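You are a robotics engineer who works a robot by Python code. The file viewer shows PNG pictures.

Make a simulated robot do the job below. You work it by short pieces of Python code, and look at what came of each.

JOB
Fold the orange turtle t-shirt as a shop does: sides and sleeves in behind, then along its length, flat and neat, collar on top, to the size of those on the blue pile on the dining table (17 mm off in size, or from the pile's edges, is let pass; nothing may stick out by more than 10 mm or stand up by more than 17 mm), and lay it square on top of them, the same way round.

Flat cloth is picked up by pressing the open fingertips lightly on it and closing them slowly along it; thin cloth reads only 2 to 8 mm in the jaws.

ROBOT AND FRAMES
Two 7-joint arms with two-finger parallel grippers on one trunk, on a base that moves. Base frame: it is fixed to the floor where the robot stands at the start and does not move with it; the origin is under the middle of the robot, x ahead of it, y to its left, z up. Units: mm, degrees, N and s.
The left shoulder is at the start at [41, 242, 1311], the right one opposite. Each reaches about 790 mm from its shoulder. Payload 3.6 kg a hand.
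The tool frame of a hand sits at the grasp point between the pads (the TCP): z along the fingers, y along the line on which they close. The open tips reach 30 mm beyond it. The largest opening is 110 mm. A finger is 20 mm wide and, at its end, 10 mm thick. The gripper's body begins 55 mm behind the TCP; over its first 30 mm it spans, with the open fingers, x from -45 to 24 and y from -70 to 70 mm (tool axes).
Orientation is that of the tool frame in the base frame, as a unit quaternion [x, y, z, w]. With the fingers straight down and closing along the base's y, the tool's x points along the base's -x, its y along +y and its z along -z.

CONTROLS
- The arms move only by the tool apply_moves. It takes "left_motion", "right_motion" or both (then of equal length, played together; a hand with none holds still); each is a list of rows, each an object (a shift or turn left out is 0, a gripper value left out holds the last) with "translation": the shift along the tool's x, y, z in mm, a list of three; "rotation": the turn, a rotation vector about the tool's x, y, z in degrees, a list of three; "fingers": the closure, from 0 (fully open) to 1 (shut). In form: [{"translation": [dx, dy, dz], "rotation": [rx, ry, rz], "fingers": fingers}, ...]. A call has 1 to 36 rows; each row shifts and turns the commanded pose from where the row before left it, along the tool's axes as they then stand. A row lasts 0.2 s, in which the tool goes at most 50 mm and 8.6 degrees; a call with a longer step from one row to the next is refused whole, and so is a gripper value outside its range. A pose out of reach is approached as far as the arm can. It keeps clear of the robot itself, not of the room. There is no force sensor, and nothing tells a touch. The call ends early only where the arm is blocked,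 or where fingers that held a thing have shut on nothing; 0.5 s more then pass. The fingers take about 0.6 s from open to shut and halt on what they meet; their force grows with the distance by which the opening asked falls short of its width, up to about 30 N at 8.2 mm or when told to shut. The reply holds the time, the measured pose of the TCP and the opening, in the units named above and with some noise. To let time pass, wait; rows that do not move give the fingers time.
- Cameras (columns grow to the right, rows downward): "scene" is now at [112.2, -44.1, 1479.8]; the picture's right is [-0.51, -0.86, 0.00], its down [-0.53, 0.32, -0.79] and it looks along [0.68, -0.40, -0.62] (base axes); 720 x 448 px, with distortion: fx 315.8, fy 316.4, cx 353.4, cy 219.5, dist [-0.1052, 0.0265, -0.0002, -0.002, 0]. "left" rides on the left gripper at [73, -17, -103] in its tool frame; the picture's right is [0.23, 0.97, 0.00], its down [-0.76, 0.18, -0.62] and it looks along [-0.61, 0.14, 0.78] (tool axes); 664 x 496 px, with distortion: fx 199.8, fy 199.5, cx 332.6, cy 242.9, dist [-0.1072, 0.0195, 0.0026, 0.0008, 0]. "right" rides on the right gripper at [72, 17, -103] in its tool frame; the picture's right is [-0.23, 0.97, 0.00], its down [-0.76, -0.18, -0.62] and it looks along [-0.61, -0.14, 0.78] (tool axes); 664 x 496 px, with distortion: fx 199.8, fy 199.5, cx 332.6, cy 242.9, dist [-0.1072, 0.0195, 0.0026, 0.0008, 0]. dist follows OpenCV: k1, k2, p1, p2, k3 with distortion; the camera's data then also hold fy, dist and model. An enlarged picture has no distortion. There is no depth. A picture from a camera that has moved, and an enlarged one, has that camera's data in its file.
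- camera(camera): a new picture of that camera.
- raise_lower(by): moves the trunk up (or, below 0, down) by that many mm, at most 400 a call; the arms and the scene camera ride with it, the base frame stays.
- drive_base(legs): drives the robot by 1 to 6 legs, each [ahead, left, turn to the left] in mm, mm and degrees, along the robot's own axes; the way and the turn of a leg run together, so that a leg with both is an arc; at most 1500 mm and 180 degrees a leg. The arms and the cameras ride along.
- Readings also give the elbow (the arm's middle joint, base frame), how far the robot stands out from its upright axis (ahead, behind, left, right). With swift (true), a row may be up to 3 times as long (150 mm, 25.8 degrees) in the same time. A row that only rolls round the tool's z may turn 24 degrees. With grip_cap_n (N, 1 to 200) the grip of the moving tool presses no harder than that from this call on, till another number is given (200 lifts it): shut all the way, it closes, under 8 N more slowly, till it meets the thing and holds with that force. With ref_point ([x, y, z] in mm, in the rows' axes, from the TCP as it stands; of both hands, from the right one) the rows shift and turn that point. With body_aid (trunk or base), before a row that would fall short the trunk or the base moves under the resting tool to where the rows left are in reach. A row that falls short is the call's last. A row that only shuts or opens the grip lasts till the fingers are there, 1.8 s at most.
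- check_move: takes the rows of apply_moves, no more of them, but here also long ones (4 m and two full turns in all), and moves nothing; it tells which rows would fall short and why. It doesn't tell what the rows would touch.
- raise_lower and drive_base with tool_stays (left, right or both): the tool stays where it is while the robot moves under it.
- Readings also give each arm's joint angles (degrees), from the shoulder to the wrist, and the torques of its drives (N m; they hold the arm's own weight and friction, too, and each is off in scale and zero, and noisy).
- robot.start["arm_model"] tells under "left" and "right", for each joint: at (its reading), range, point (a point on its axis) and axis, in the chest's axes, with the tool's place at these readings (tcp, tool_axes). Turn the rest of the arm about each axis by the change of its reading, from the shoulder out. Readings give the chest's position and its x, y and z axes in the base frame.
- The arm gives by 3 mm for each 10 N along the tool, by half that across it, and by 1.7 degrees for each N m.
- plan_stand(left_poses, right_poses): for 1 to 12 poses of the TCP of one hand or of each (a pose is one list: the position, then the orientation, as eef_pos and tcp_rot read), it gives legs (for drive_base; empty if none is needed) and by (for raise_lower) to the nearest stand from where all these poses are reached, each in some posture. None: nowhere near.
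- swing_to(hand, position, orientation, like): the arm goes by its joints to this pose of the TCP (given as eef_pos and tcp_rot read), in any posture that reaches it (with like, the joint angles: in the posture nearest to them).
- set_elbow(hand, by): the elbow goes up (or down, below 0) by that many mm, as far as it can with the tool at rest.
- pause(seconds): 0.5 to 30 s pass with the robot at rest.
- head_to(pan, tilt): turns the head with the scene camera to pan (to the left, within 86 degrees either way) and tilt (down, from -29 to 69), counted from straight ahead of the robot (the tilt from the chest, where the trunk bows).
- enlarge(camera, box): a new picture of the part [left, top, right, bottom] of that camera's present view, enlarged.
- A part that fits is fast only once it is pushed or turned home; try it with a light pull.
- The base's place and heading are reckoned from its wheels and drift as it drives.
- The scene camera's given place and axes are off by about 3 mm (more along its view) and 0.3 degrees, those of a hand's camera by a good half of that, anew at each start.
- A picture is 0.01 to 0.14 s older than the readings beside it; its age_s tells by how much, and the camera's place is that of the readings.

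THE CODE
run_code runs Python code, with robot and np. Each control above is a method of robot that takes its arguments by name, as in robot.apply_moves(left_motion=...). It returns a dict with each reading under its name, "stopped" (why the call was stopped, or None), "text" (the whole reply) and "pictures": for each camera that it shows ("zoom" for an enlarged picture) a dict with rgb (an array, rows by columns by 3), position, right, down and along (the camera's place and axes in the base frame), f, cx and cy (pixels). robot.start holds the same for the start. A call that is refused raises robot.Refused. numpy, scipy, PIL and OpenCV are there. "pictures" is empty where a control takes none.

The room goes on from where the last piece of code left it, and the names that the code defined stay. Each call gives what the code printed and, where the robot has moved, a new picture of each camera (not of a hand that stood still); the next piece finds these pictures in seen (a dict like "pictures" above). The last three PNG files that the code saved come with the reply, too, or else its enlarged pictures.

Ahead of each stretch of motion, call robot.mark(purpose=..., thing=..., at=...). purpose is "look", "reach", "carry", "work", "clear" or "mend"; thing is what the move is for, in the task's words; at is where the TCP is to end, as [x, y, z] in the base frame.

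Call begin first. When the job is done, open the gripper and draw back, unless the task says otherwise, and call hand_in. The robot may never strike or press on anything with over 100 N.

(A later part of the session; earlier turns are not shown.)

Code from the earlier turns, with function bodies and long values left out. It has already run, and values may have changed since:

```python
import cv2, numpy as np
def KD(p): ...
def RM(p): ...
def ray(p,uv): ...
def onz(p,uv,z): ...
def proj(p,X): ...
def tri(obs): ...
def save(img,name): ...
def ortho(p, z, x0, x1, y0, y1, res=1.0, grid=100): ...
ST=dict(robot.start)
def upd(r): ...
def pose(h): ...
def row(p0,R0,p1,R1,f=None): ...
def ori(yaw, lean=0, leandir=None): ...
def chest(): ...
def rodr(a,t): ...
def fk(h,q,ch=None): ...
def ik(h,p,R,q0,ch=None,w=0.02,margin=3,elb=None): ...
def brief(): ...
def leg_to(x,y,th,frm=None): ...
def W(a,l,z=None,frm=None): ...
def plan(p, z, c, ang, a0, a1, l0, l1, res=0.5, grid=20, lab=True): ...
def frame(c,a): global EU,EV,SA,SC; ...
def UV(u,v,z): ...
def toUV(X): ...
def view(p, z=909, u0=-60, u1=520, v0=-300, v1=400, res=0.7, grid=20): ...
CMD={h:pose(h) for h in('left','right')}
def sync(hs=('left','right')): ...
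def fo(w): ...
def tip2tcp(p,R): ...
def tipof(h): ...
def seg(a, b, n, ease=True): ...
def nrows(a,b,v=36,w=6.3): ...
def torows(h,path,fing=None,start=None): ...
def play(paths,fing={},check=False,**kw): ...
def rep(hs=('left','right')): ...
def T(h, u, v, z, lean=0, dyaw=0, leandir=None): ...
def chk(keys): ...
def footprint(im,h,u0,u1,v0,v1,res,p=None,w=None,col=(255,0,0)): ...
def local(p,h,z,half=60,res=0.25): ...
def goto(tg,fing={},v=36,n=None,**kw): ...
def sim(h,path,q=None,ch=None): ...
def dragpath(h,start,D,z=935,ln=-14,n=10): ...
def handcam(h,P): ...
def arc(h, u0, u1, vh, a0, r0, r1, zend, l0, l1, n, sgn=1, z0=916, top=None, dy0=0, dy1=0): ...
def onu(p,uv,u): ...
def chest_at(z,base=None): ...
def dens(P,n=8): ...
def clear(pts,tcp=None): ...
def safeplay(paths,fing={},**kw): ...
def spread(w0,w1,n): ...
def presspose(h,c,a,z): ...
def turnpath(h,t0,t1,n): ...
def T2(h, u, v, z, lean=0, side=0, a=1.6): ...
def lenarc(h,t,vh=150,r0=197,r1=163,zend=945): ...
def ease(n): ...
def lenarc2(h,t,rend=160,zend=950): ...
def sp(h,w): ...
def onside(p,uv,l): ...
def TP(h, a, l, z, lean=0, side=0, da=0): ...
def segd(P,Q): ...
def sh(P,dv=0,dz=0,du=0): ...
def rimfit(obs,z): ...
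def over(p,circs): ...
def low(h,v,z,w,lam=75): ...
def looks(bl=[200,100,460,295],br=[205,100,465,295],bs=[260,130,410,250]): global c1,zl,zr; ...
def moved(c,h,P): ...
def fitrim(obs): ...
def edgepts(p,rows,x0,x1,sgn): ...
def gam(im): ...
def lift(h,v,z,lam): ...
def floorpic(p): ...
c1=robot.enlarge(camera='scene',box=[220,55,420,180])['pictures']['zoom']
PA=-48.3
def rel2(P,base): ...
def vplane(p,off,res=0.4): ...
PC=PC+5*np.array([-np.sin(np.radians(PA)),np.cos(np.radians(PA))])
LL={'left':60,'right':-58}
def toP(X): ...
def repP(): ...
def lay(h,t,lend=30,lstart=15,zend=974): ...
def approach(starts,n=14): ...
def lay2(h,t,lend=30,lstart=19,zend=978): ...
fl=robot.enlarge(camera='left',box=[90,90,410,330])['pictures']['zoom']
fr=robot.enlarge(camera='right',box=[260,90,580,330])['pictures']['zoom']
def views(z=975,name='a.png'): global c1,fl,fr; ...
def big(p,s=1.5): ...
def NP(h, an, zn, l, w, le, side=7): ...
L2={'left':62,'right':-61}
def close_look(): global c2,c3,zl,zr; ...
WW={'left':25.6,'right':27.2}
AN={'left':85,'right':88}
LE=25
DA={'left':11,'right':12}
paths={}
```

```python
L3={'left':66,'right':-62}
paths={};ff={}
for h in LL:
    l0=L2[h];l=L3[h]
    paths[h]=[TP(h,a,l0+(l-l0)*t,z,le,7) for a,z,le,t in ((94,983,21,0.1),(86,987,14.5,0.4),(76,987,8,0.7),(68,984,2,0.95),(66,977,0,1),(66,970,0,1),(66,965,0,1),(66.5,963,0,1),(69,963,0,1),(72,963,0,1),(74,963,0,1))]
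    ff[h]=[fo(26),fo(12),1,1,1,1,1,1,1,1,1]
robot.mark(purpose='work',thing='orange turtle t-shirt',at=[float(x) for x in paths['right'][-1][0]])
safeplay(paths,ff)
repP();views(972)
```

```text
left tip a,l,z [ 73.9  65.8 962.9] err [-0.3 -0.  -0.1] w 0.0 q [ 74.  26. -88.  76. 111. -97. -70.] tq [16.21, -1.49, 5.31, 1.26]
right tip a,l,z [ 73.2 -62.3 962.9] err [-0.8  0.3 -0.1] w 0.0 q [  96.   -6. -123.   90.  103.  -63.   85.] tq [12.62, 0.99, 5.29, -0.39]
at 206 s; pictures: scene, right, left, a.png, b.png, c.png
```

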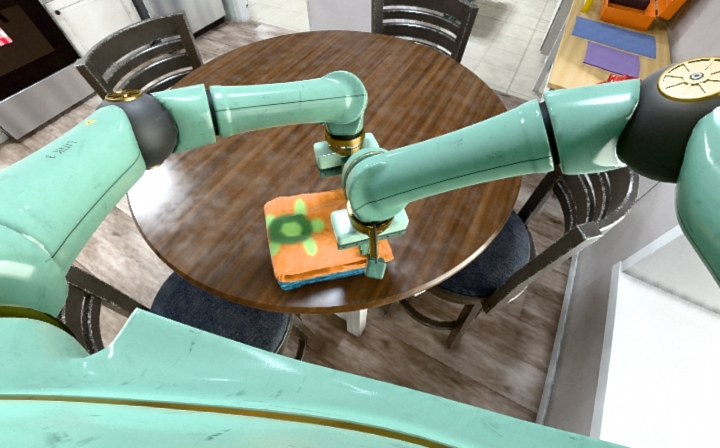

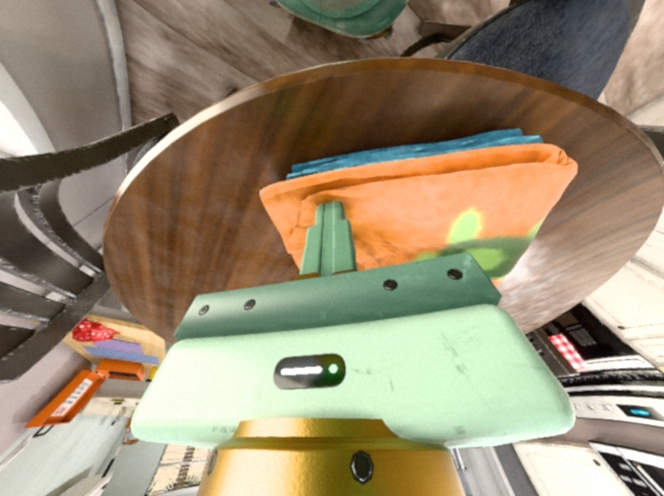

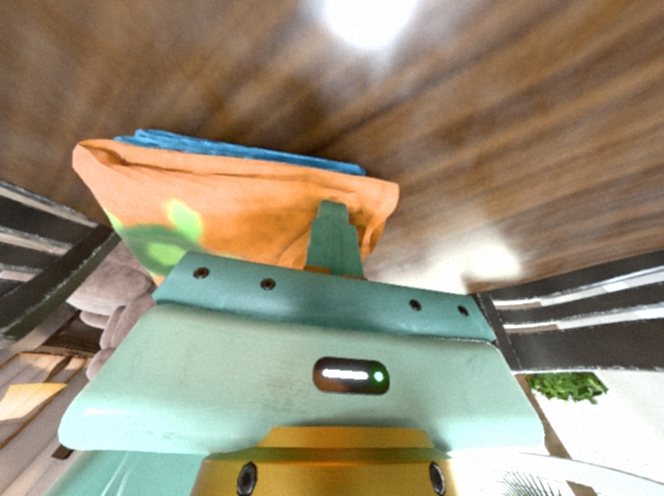

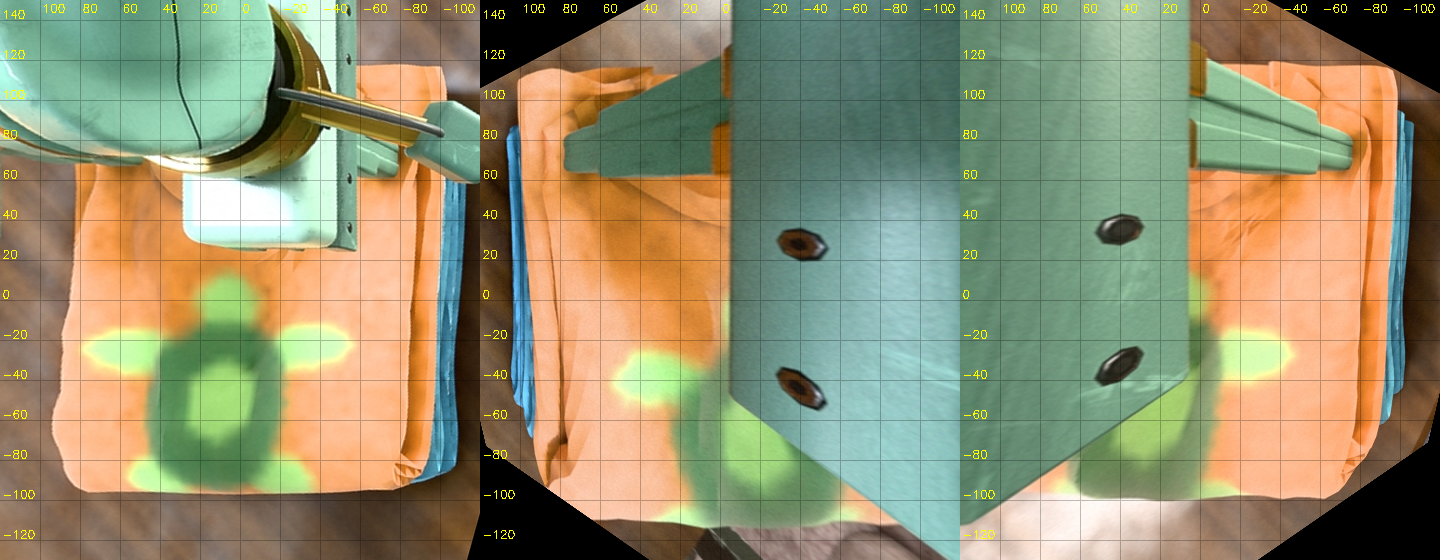

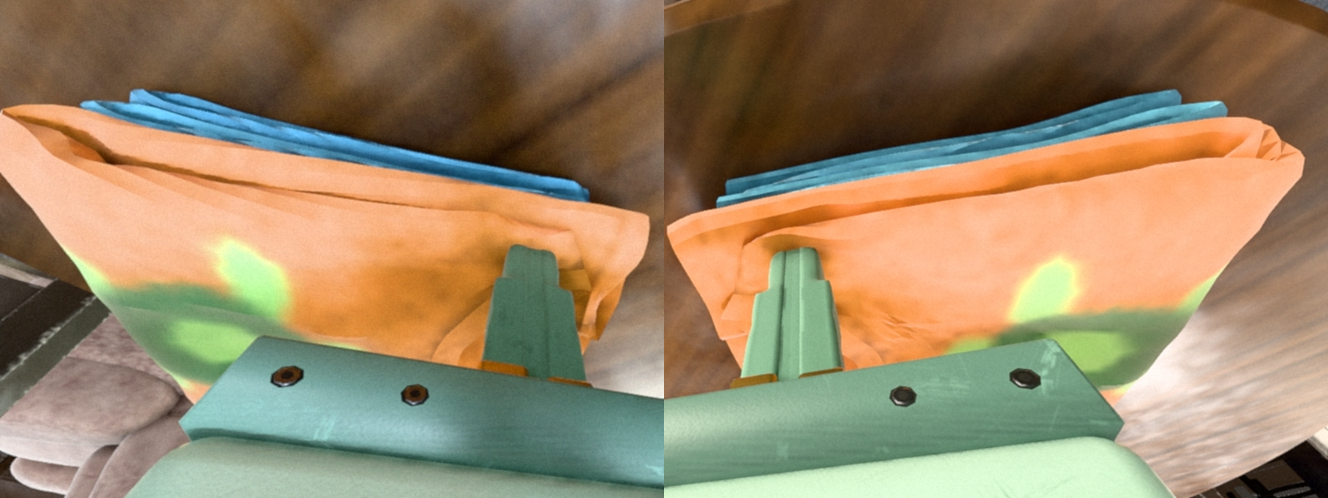

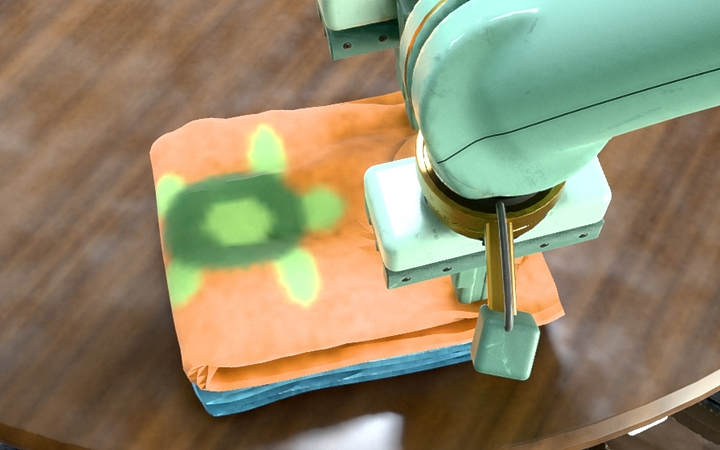

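```python
paths={h:[TP(h,a,L3[h],963,0,7) for a in (76,79,82,84.5,86)] for h in LL}
safeplay(paths)
repP();views(972)
```

```text
left tip a,l,z [ 85.3  66.2 963.5] err [-0.4  0.7  0.5] w 0.0 q [ 74.  24. -88.  74. 111. -97. -70.] tq [16.94, -0.97, 5.57, 1.57]
right tip a,l,z [ 85.4 -61.4 963.2] err [0.  0.8 0.2] w 0.0 q [  97.   -4. -123.   91.  103.  -62.   84.] tq [12.16, 0.47, 5.11, -0.54]
at 207 s; pictures: scene, right, left, a.png, b.png, c.png
```

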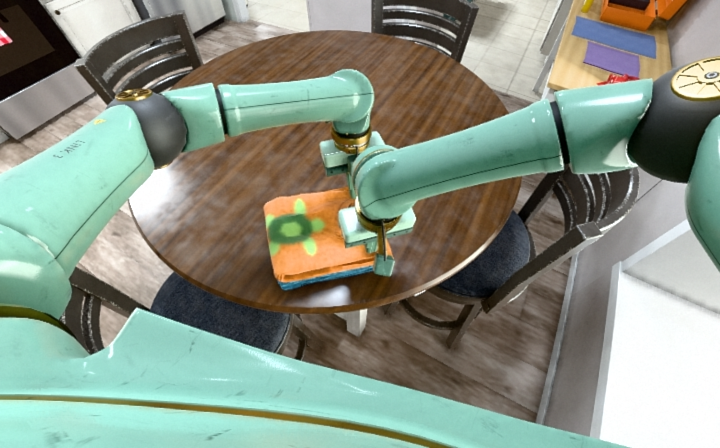

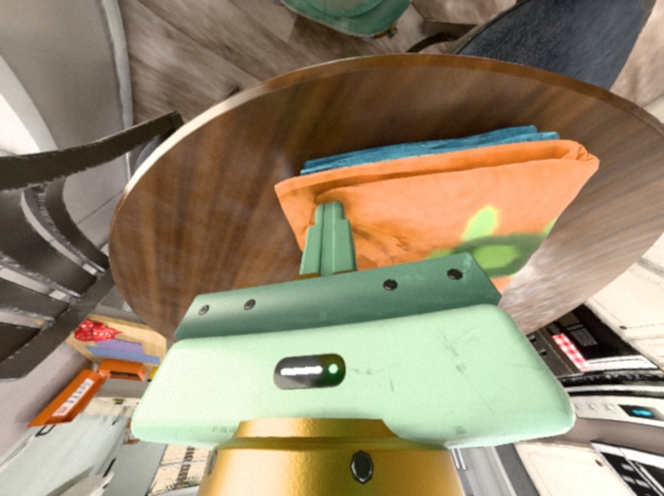

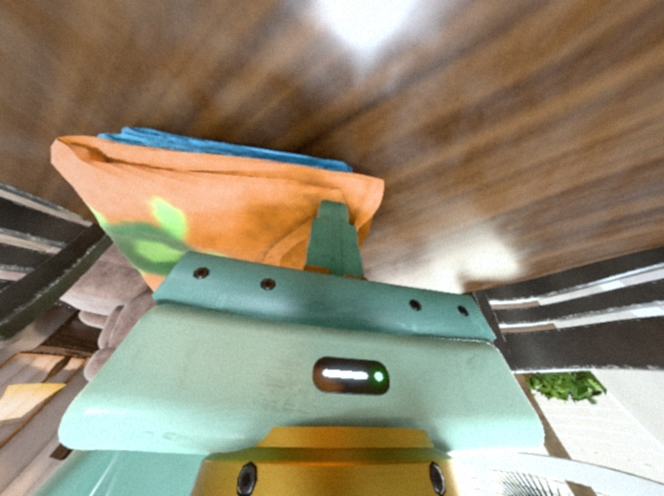

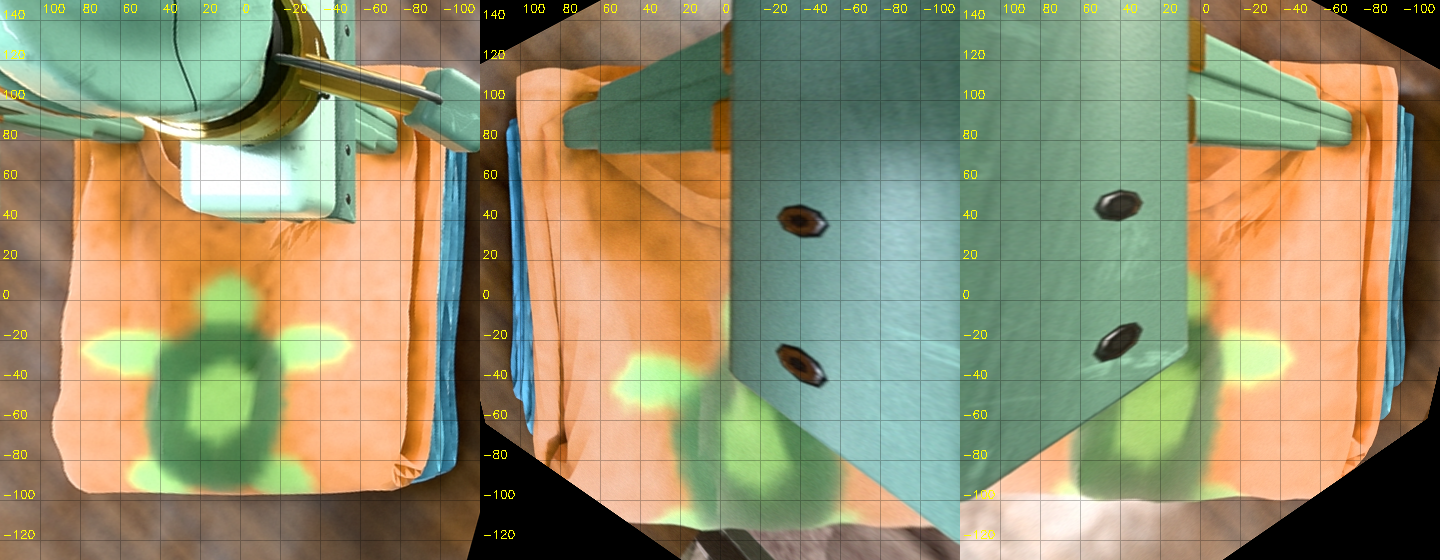

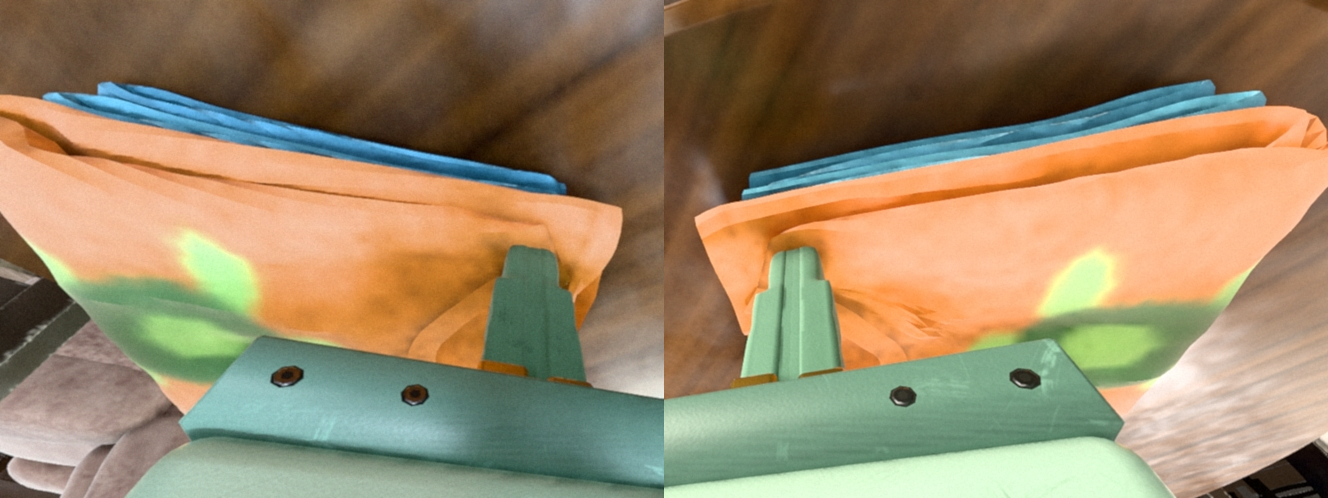

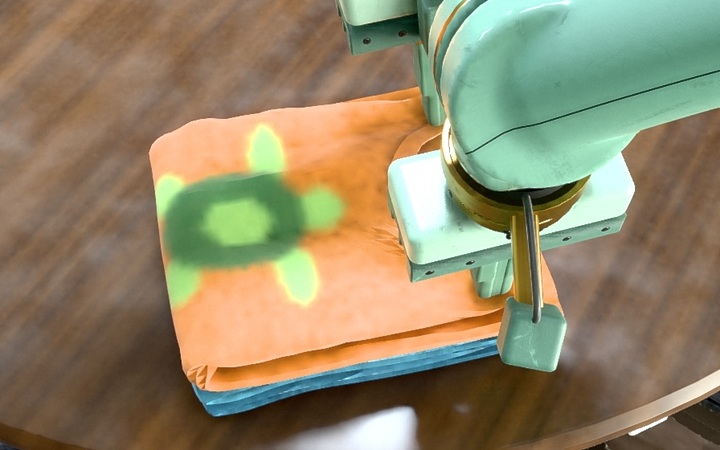

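```python
def way(h,wps,ns):
    out=[];cur=CMD[h]
    for w,n in zip(wps,ns):
        out+=seg(cur,w,n,ease=False);cur=w
    return out
paths={'left':way('left',[TP('left',86,66,972,0,7),TP('left',84,74,990,0,8),TP('left',70,118,1005,0,12),TP('left',66,128,1005,0,14)],[1,1,3,2]),
       'right':way('right',[TP('right',86,-62,972,0,7),TP('right',88,-58,990,3,7),TP('right',96,-10,1000,20,4),TP('right',97,5,996,25,3)],[1,1,3,2])}
ff={'left':1.0,'right':[1,1,fo(14),fo(27),fo(27),fo(27),fo(27)]}
robot.mark(purpose='reach',thing='orange turtle t-shirt',at=[float(x) for x in paths['right'][-1][0]])
safeplay(paths,ff)
repP();views(972)
```

```text
left tip a,l,z [  65.5  128.  1004.8] err [-0.4  0.4 -0.2] w 0.0 q [  78.   22.  -83.   54.  125. -109.  -83.] tq [18.0, -0.17, 4.67, 1.04]
right tip a,l,z [ 96.2   5.  995.2] err [-0.5  0.7 -0.8] w 27.4 q [  84.    4. -104.   68.  128.  -68.   44.] tq [14.92, -0.42, 5.91, 0.23]
at 209 s; pictures: scene, right, left, a.png, b.png, c.png
```

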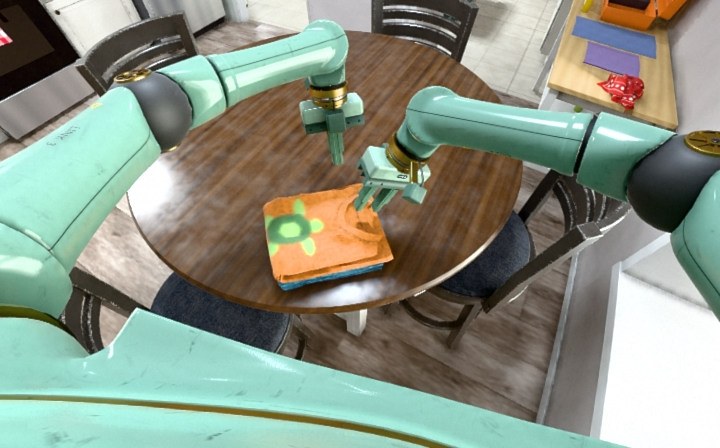

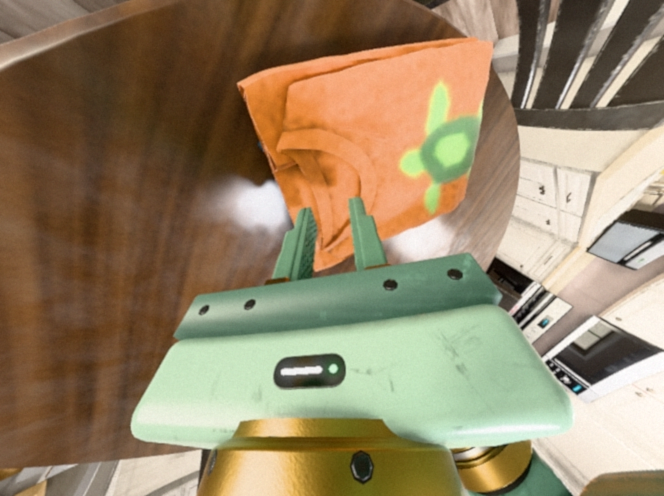

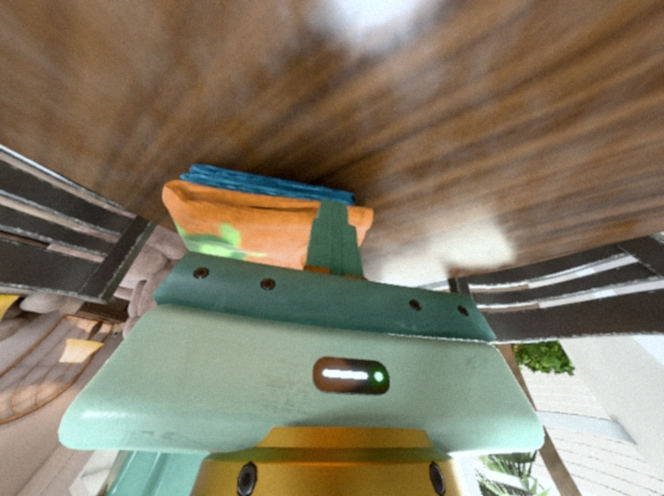

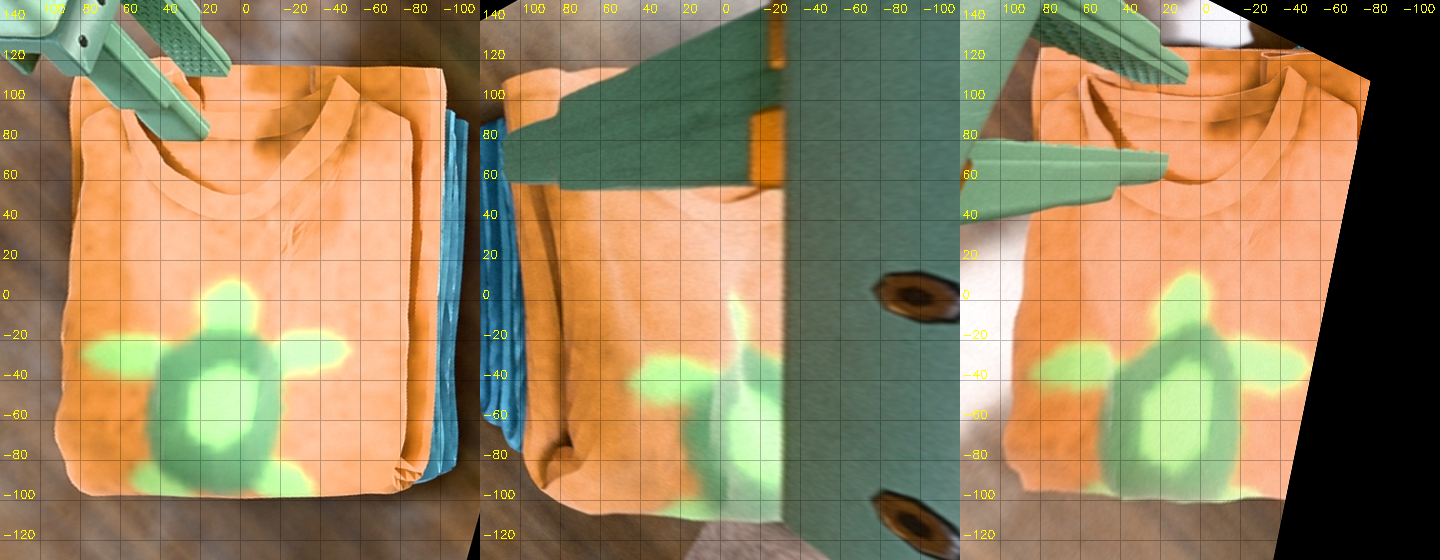

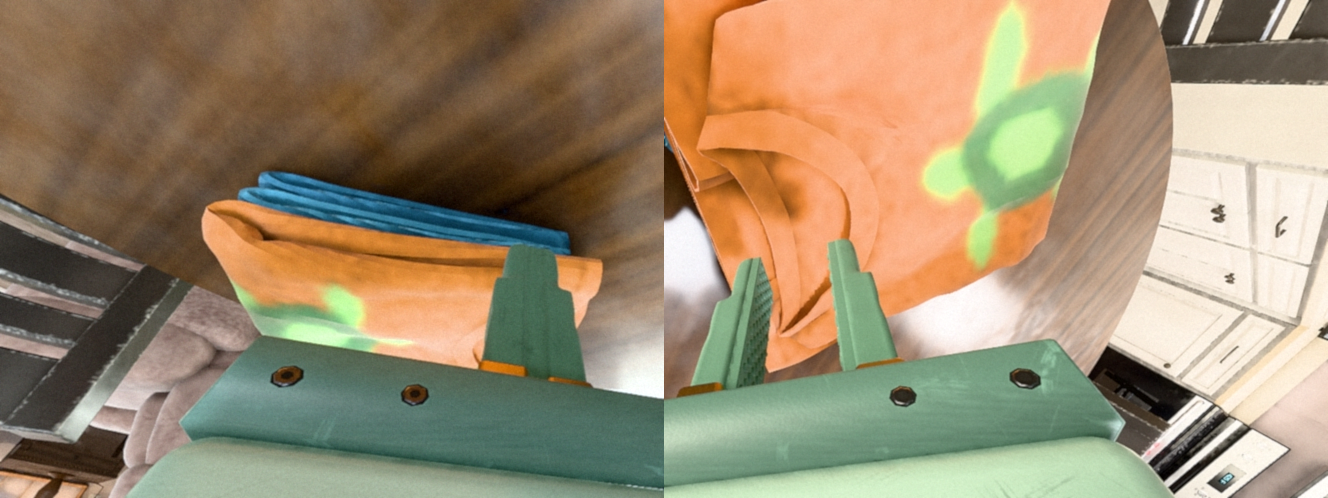

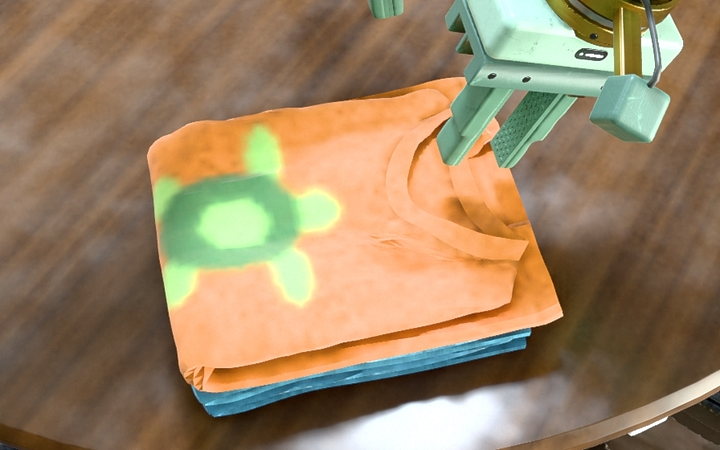

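```python
zr=robot.enlarge(camera='right',box=[225,110,385,270])['pictures']['zoom'];c2=robot.enlarge(camera='scene',box=[325,180,405,255])['pictures']['zoom']
zl=robot.enlarge(camera='left',box=[155,150,385,270])['pictures']['zoom']
save(big(zr),'a.png');save(big(c2),'b.png');save(big(zl),'c.png')
print(toP(zr['position']),toP(zl['position']))
```

```text
[[ 136.4  -73.7 1119.2]] [[  50.   230.2 1117.5]]
at 209 s; pictures: a.png, b.png, c.png
```

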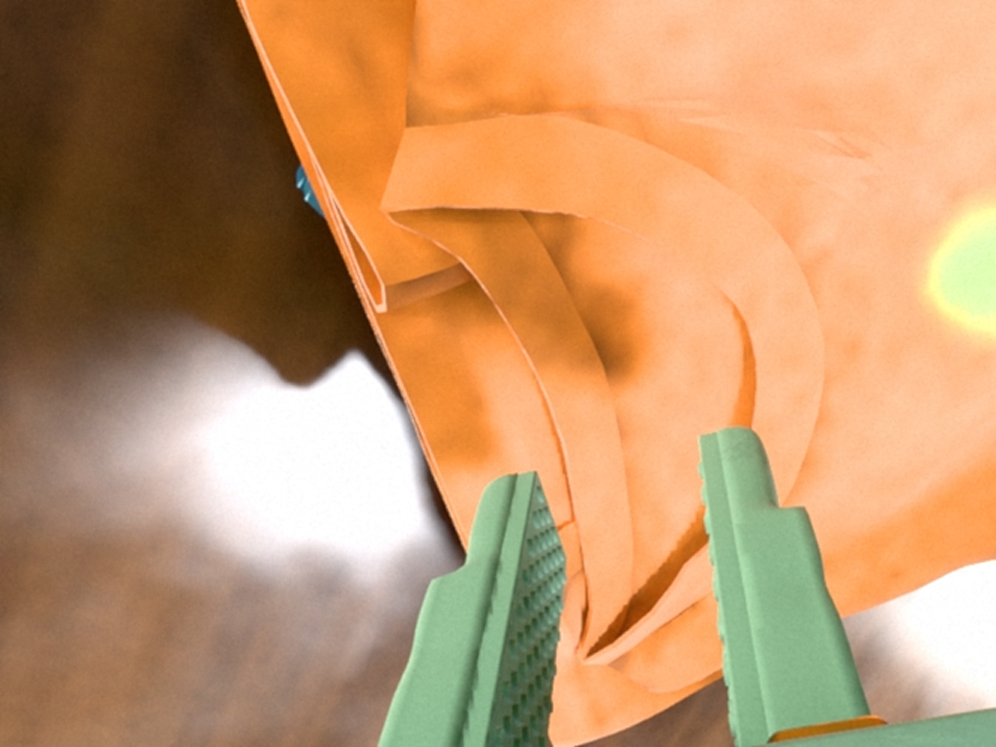

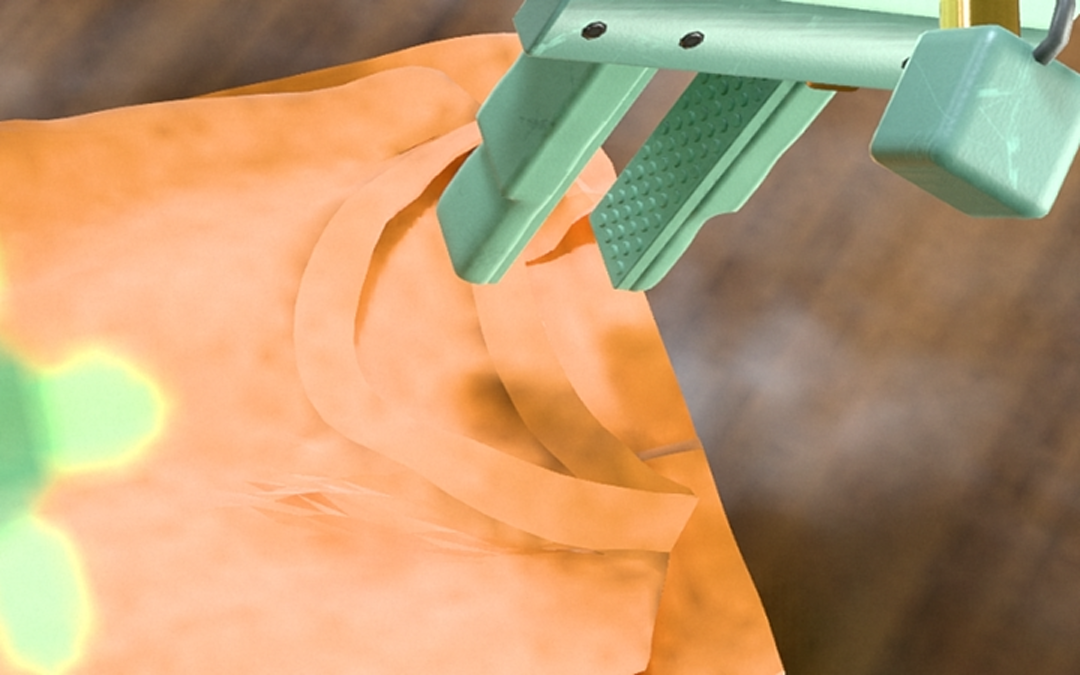

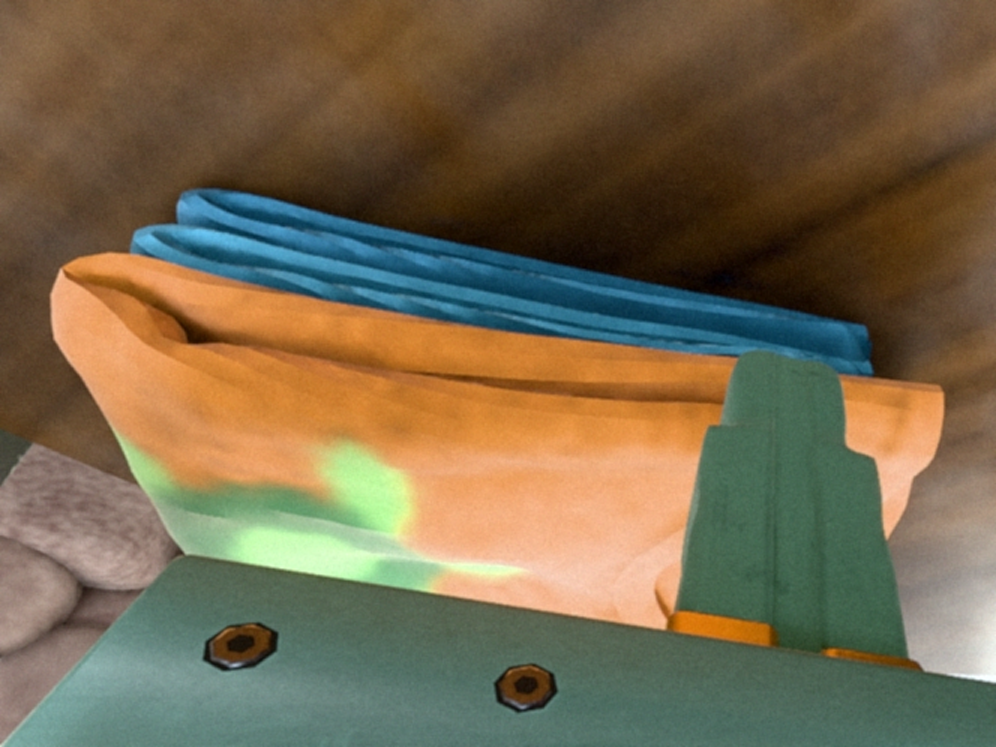

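```python
P={'collar tip':((383,209),(697,495)),'band start':((406,128),(670,550)),'flap corner':((383,308),(697,445)),'flap meets band':((463,264),(638,457)),'far tip':((535,473),(617,290)),'near tip':((701,435),(493,283)),'Lflap meets band':((573,521),(527,264)),'band lower meets front':((524,212),(577,477))}
for k,(u,v) in P.items():
    X,e=tri([(zr,np.array(u)/1.5),(c2,np.array(v)/1.5)]);print(k,toP(X)[0].round(1),e)
p,R=pose('right');w=ST['right_width']
print([toP(p+R.apply([8,s*w/2,30]))[0].round(1) for s in(-1,1)])
e=np.array([(500,315),(535,375),(558,440),(570,510)])/1.5
for z in (958,964,970): print(z,toP(onz(zr,e,z))[:,:2].round(0).tolist(), toP(onz(c2,np.array([(530,280),(545,330),(575,390),(610,432)])/1.5,z))[:,:2].round(0).tolist())
```

```text
collar tip [115.6 -42.  960.5] [0.3, 0.3]
band start [106.7 -51.2 956.6] [0.4, 0.4]
flap corner [121.4 -25.6 953.3] [0.6, 0.6]
flap meets band [106.1 -29.8 961.3] [0.5, 0.5]
far tip [110.2   2.  980.2] [1.3, 1.3]
near tip [ 82.2   1.4 993.7] [1.1, 1.1]
Lflap meets band [100.   32.8 952.5] [1.3, 1.3]
band lower meets front [ 92.3 -33.3 962.7] [0.9, 0.9]
[array([108.4,  -3. , 989.1]), array([  83.6,   -3. , 1000.7])]
958 [[102.0, -18.0], [99.0, -4.0], [99.0, 11.0], [101.0, 28.0]] [[98.0, 23.0], [97.0, 9.0], [99.0, -8.0], [103.0, -21.0]]
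964 [[103.0, -20.0], [100.0, -7.0], [100.0, 8.0], [102.0, 24.0]] [[97.0, 19.0], [96.0, 5.0], [98.0, -12.0], [102.0, -24.0]]
970 [[104.0, -22.0], [102.0, -9.0], [101.0, 5.0], [104.0, 20.0]] [[95.0, 15.0], [95.0, 1.0], [96.0, -16.0], [100.0, -28.0]]
at 209 s; pictures: none, as the robot has not moved
```

```python
def FP(h,af,zf,l,w,le,side=3):
    # pose from the far finger's inner tip
    return TP(h,af-w/2*np.cos(np.radians(le)),l,zf+w/2*np.sin(np.radians(le)),le,side)
c2o=c2;zro=zr
safeplay({'right':seg(CMD['right'],FP('right',106,962,1,27.4,25,1),4)})
repP()
def collar_look():
    global zr,c2
    zr=robot.enlarge(camera='right',box=[270,140,400,270])['pictures']['zoom'];c2=robot.enlarge(camera='scene',box=[325,180,405,255])['pictures']['zoom']
    save(big(zr),'a.png');save(big(c2),'b.png')
collar_look()
```

```text
left tip a,l,z [  65.4  127.9 1004.7] err [-0.6  0.4 -0.3] w 0.0 q [  78.   22.  -83.   54.  125. -109.  -83.] tq [18.71, -1.21, 4.9, 1.22]
right tip a,l,z [ 93.5   1.3 967.8] err [0.1 0.2 0. ] w 27.4 q [  81.    2. -105.   64.  128.  -68.   42.] tq [14.09, -1.25, 5.88, -0.05]
at 210 s; pictures: scene, right, a.png, b.png
```

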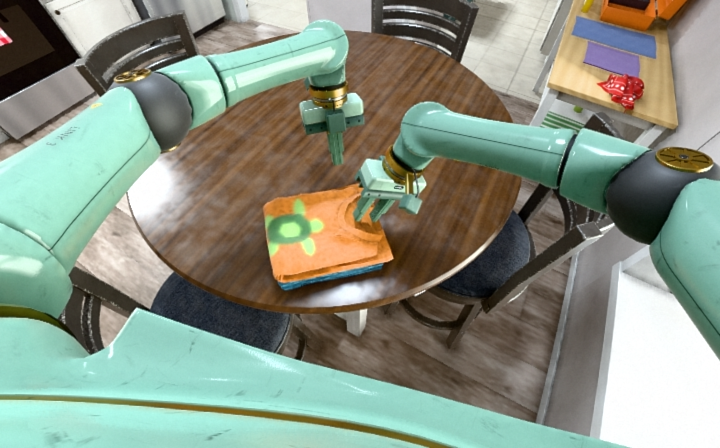

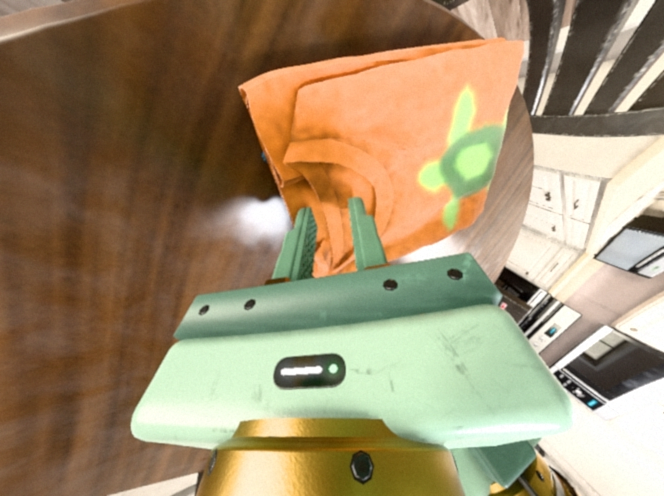

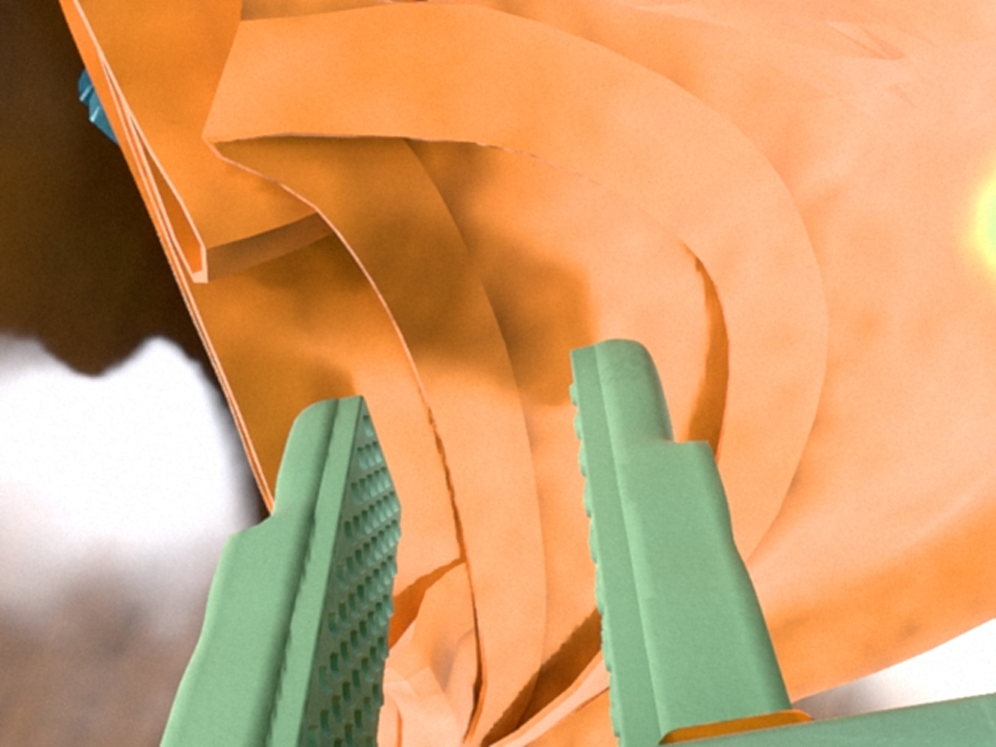

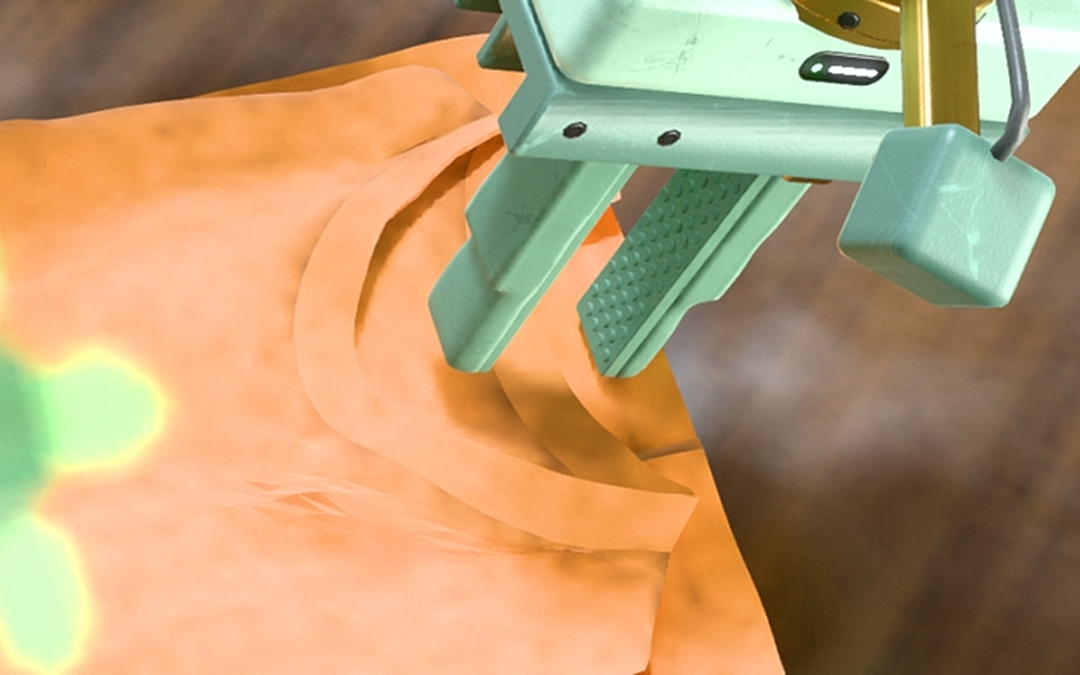

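```python
P={'collar tip':((203,138),(697,495)),'flap corner':((204,279),(697,445)),'flap meets band':((318,212),(638,457)),'far tip':((362,397),(603,375)),'near tip':((571,351),(489,371)),'band lower meets front':((405,139),(577,477))}
for k,(u,v) in P.items():
    X,e=tri([(zr,np.array(u)/1.5),(c2,np.array(v)/1.5)]);print(k,toP(X)[0].round(1),e)
p,R=pose('right');w=ST['right_width']
print([toP(p+R.apply([8,s*w/2,30]))[0].round(1) for s in(-1,1)])
def curve_z(uv1,uv2,ls,zs=np.arange(940,980,1.0)):
    out=[]
    for l in ls:
        d=[]
        for z in zs:
            A=toP(onz(zr,uv1,z));B=toP(onz(c2,uv2,z))
            A=A[np.argsort(A[:,1])];B=B[np.argsort(B[:,1])]
            d.append((np.interp(l,A[:,1],A[:,0]),np.interp(l,B[:,1],B[:,0])))
        d=np.array(d);i=np.argmin(abs(d[:,0]-d[:,1]));out.append((l,zs[i],d[i,0].round(1)))
    return out
print('band',curve_z(np.array([(318,212),(360,265),(395,325),(420,385),(443,460),(458,530)])/1.5,np.array([(545,330),(563,375),(585,408),(612,435),(638,457)])/1.5,[-22,-14,-6]))
print('hem',curve_z(np.array([(185,290),(212,355),(240,425),(272,510)])/1.5,np.array([(664,350),(680,395),(697,440)])/1.5,[-20,-12,-4]))
```

```text
collar tip [115.9 -41.9 959.9] [0.2, 0.2]
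flap corner [121.6 -25.3 952.9] [0.7, 0.7]
flap meets band [106.4 -30.  961.2] [0.3, 0.3]
far tip [107.4  -2.  953.4] [1.0, 1.0]
near tip [ 80.5  -3.  967.4] [1.1, 1.1]
band lower meets front [ 92.7 -33.  961.6] [1.1, 1.1]
[array([105.9,  -6.8, 961.9]), array([ 81. ,  -6.7, 973.4])]
band [(-22, np.float64(959.0), np.float64(103.2)), (-14, np.float64(957.0), np.float64(100.9)), (-6, np.float64(955.0), np.float64(99.4))]
hem [(-20, np.float64(948.0), np.float64(123.6)), (-12, np.float64(948.0), np.float64(123.8)), (-4, np.float64(948.0), np.float64(124.0))]
at 210 s; pictures: none, as the robot has not moved
```

```python
rows=[(106,958.7,27.4,25),(102.5,958.5,27.4,24),(99,958.5,23,19),(97.5,959,23,13),(96.5,959.5,23,7),(94,959.7,18.5,7),(91.5,960,14,7),(89.5,960.3,10,7),(86.5,960.7,3,7),(86.5,960.7,3,7)]
path=[FP('right',af,zf,2,w,le,1) for af,zf,w,le in rows]
ff=[fo(27),fo(27),fo(22.5),fo(22.5),fo(22.5),fo(18),fo(13.5),fo(9),1,1]
safeplay({'right':path},{'right':ff})
repP();collar_look()
```

```text
left tip a,l,z [  65.5  127.8 1004.7] err [-0.6  0.3 -0.3] w 0.0 q [  78.   22.  -83.   54.  125. -109.  -83.] tq [18.61, -0.81, 4.53, 1.26]
right tip a,l,z [ 84.1   2.1 960.7] err [-0.5  0.6 -0.3] w 2.0 q [  88.   -8. -116.   64.  122.  -71.   58.] tq [13.53, -0.56, 4.95, -0.65]
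at 218 s; pictures: scene, right, a.png, b.png
```

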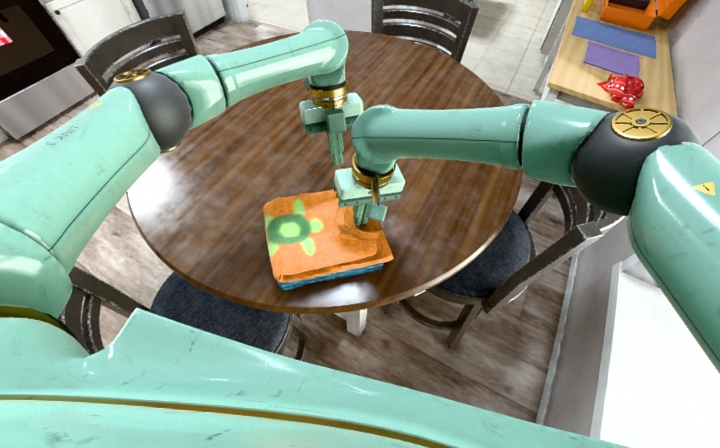

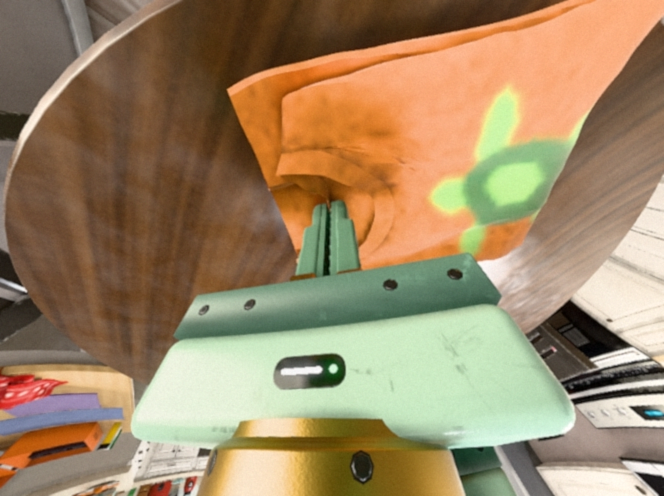

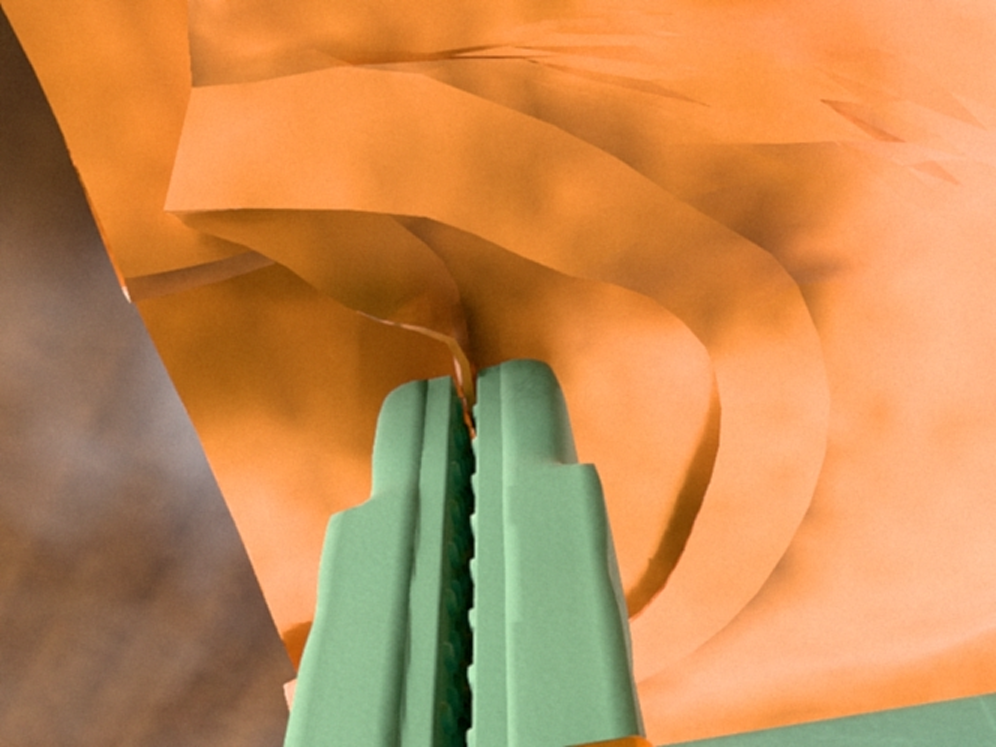

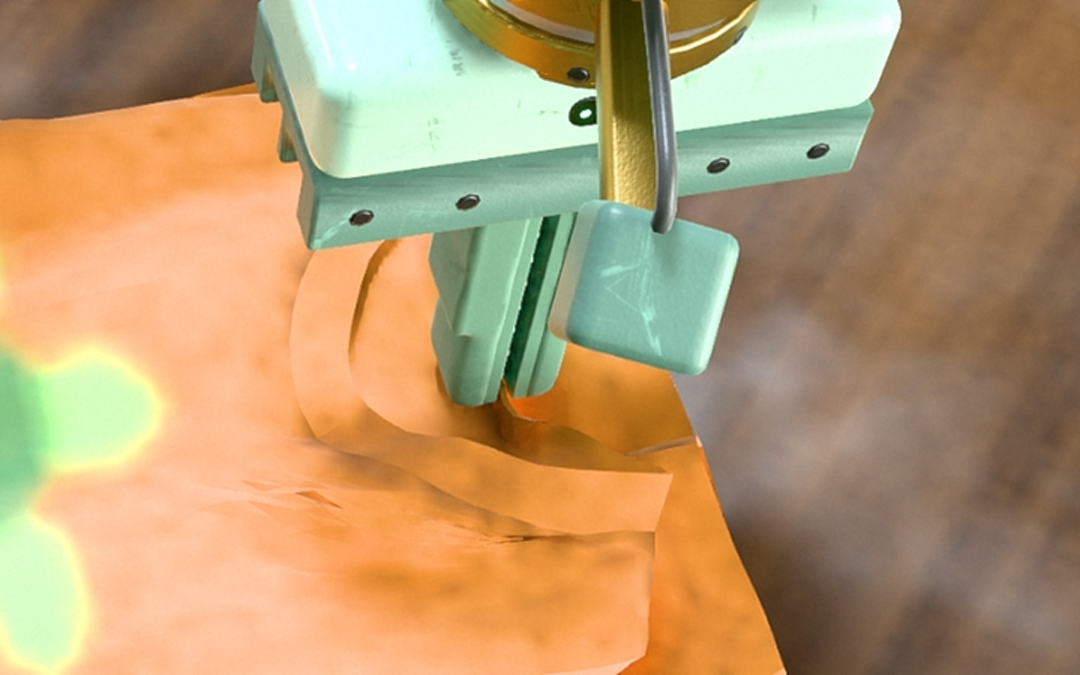

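```python
path=[TP('right',a,2,z,le,1) for a,z,le in ((87,964,8),(91,969,10),(95,974,13),(99,978,16),(103,980,19),(106,981,21))]
robot.mark(purpose='work',thing='orange turtle t-shirt',at=[float(x) for x in path[-1][0]])
safeplay({'right':path})
repP()
def views2(z=972):
    global c1,fl,fr
    c1=robot.enlarge(camera='scene',box=[250,160,410,300])['pictures']['zoom']
    fl=robot.enlarge(camera='left',box=[155,140,395,280])['pictures']['zoom'];fr=robot.enlarge(camera='right',box=[200,0,640,330])['pictures']['zoom']
    save(np.hstack([plan(p,z,PC,PA,-130,150,-120,120,res=0.5) for p in (c1,fl,fr)]),'a.png');save(np.hstack([fl['rgb'],fr['rgb']]),'b.png');save(c1['rgb'],'c.png')
views2()
```

```text
left tip a,l,z [  65.4  128.  1004.6] err [-0.5  0.5 -0.4] w 0.0 q [  78.   22.  -83.   54.  125. -109.  -83.] tq [18.71, -1.22, 4.65, 1.09]
right tip a,l,z [105.9   2.7 981.1] err [0.4 0.6 0.1] w 2.0 q [  85.    2. -107.   66.  128.  -70.   46.] tq [14.46, -0.43, 6.0, 0.15]
at 220 s; pictures: scene, right, a.png, b.png, c.png
```

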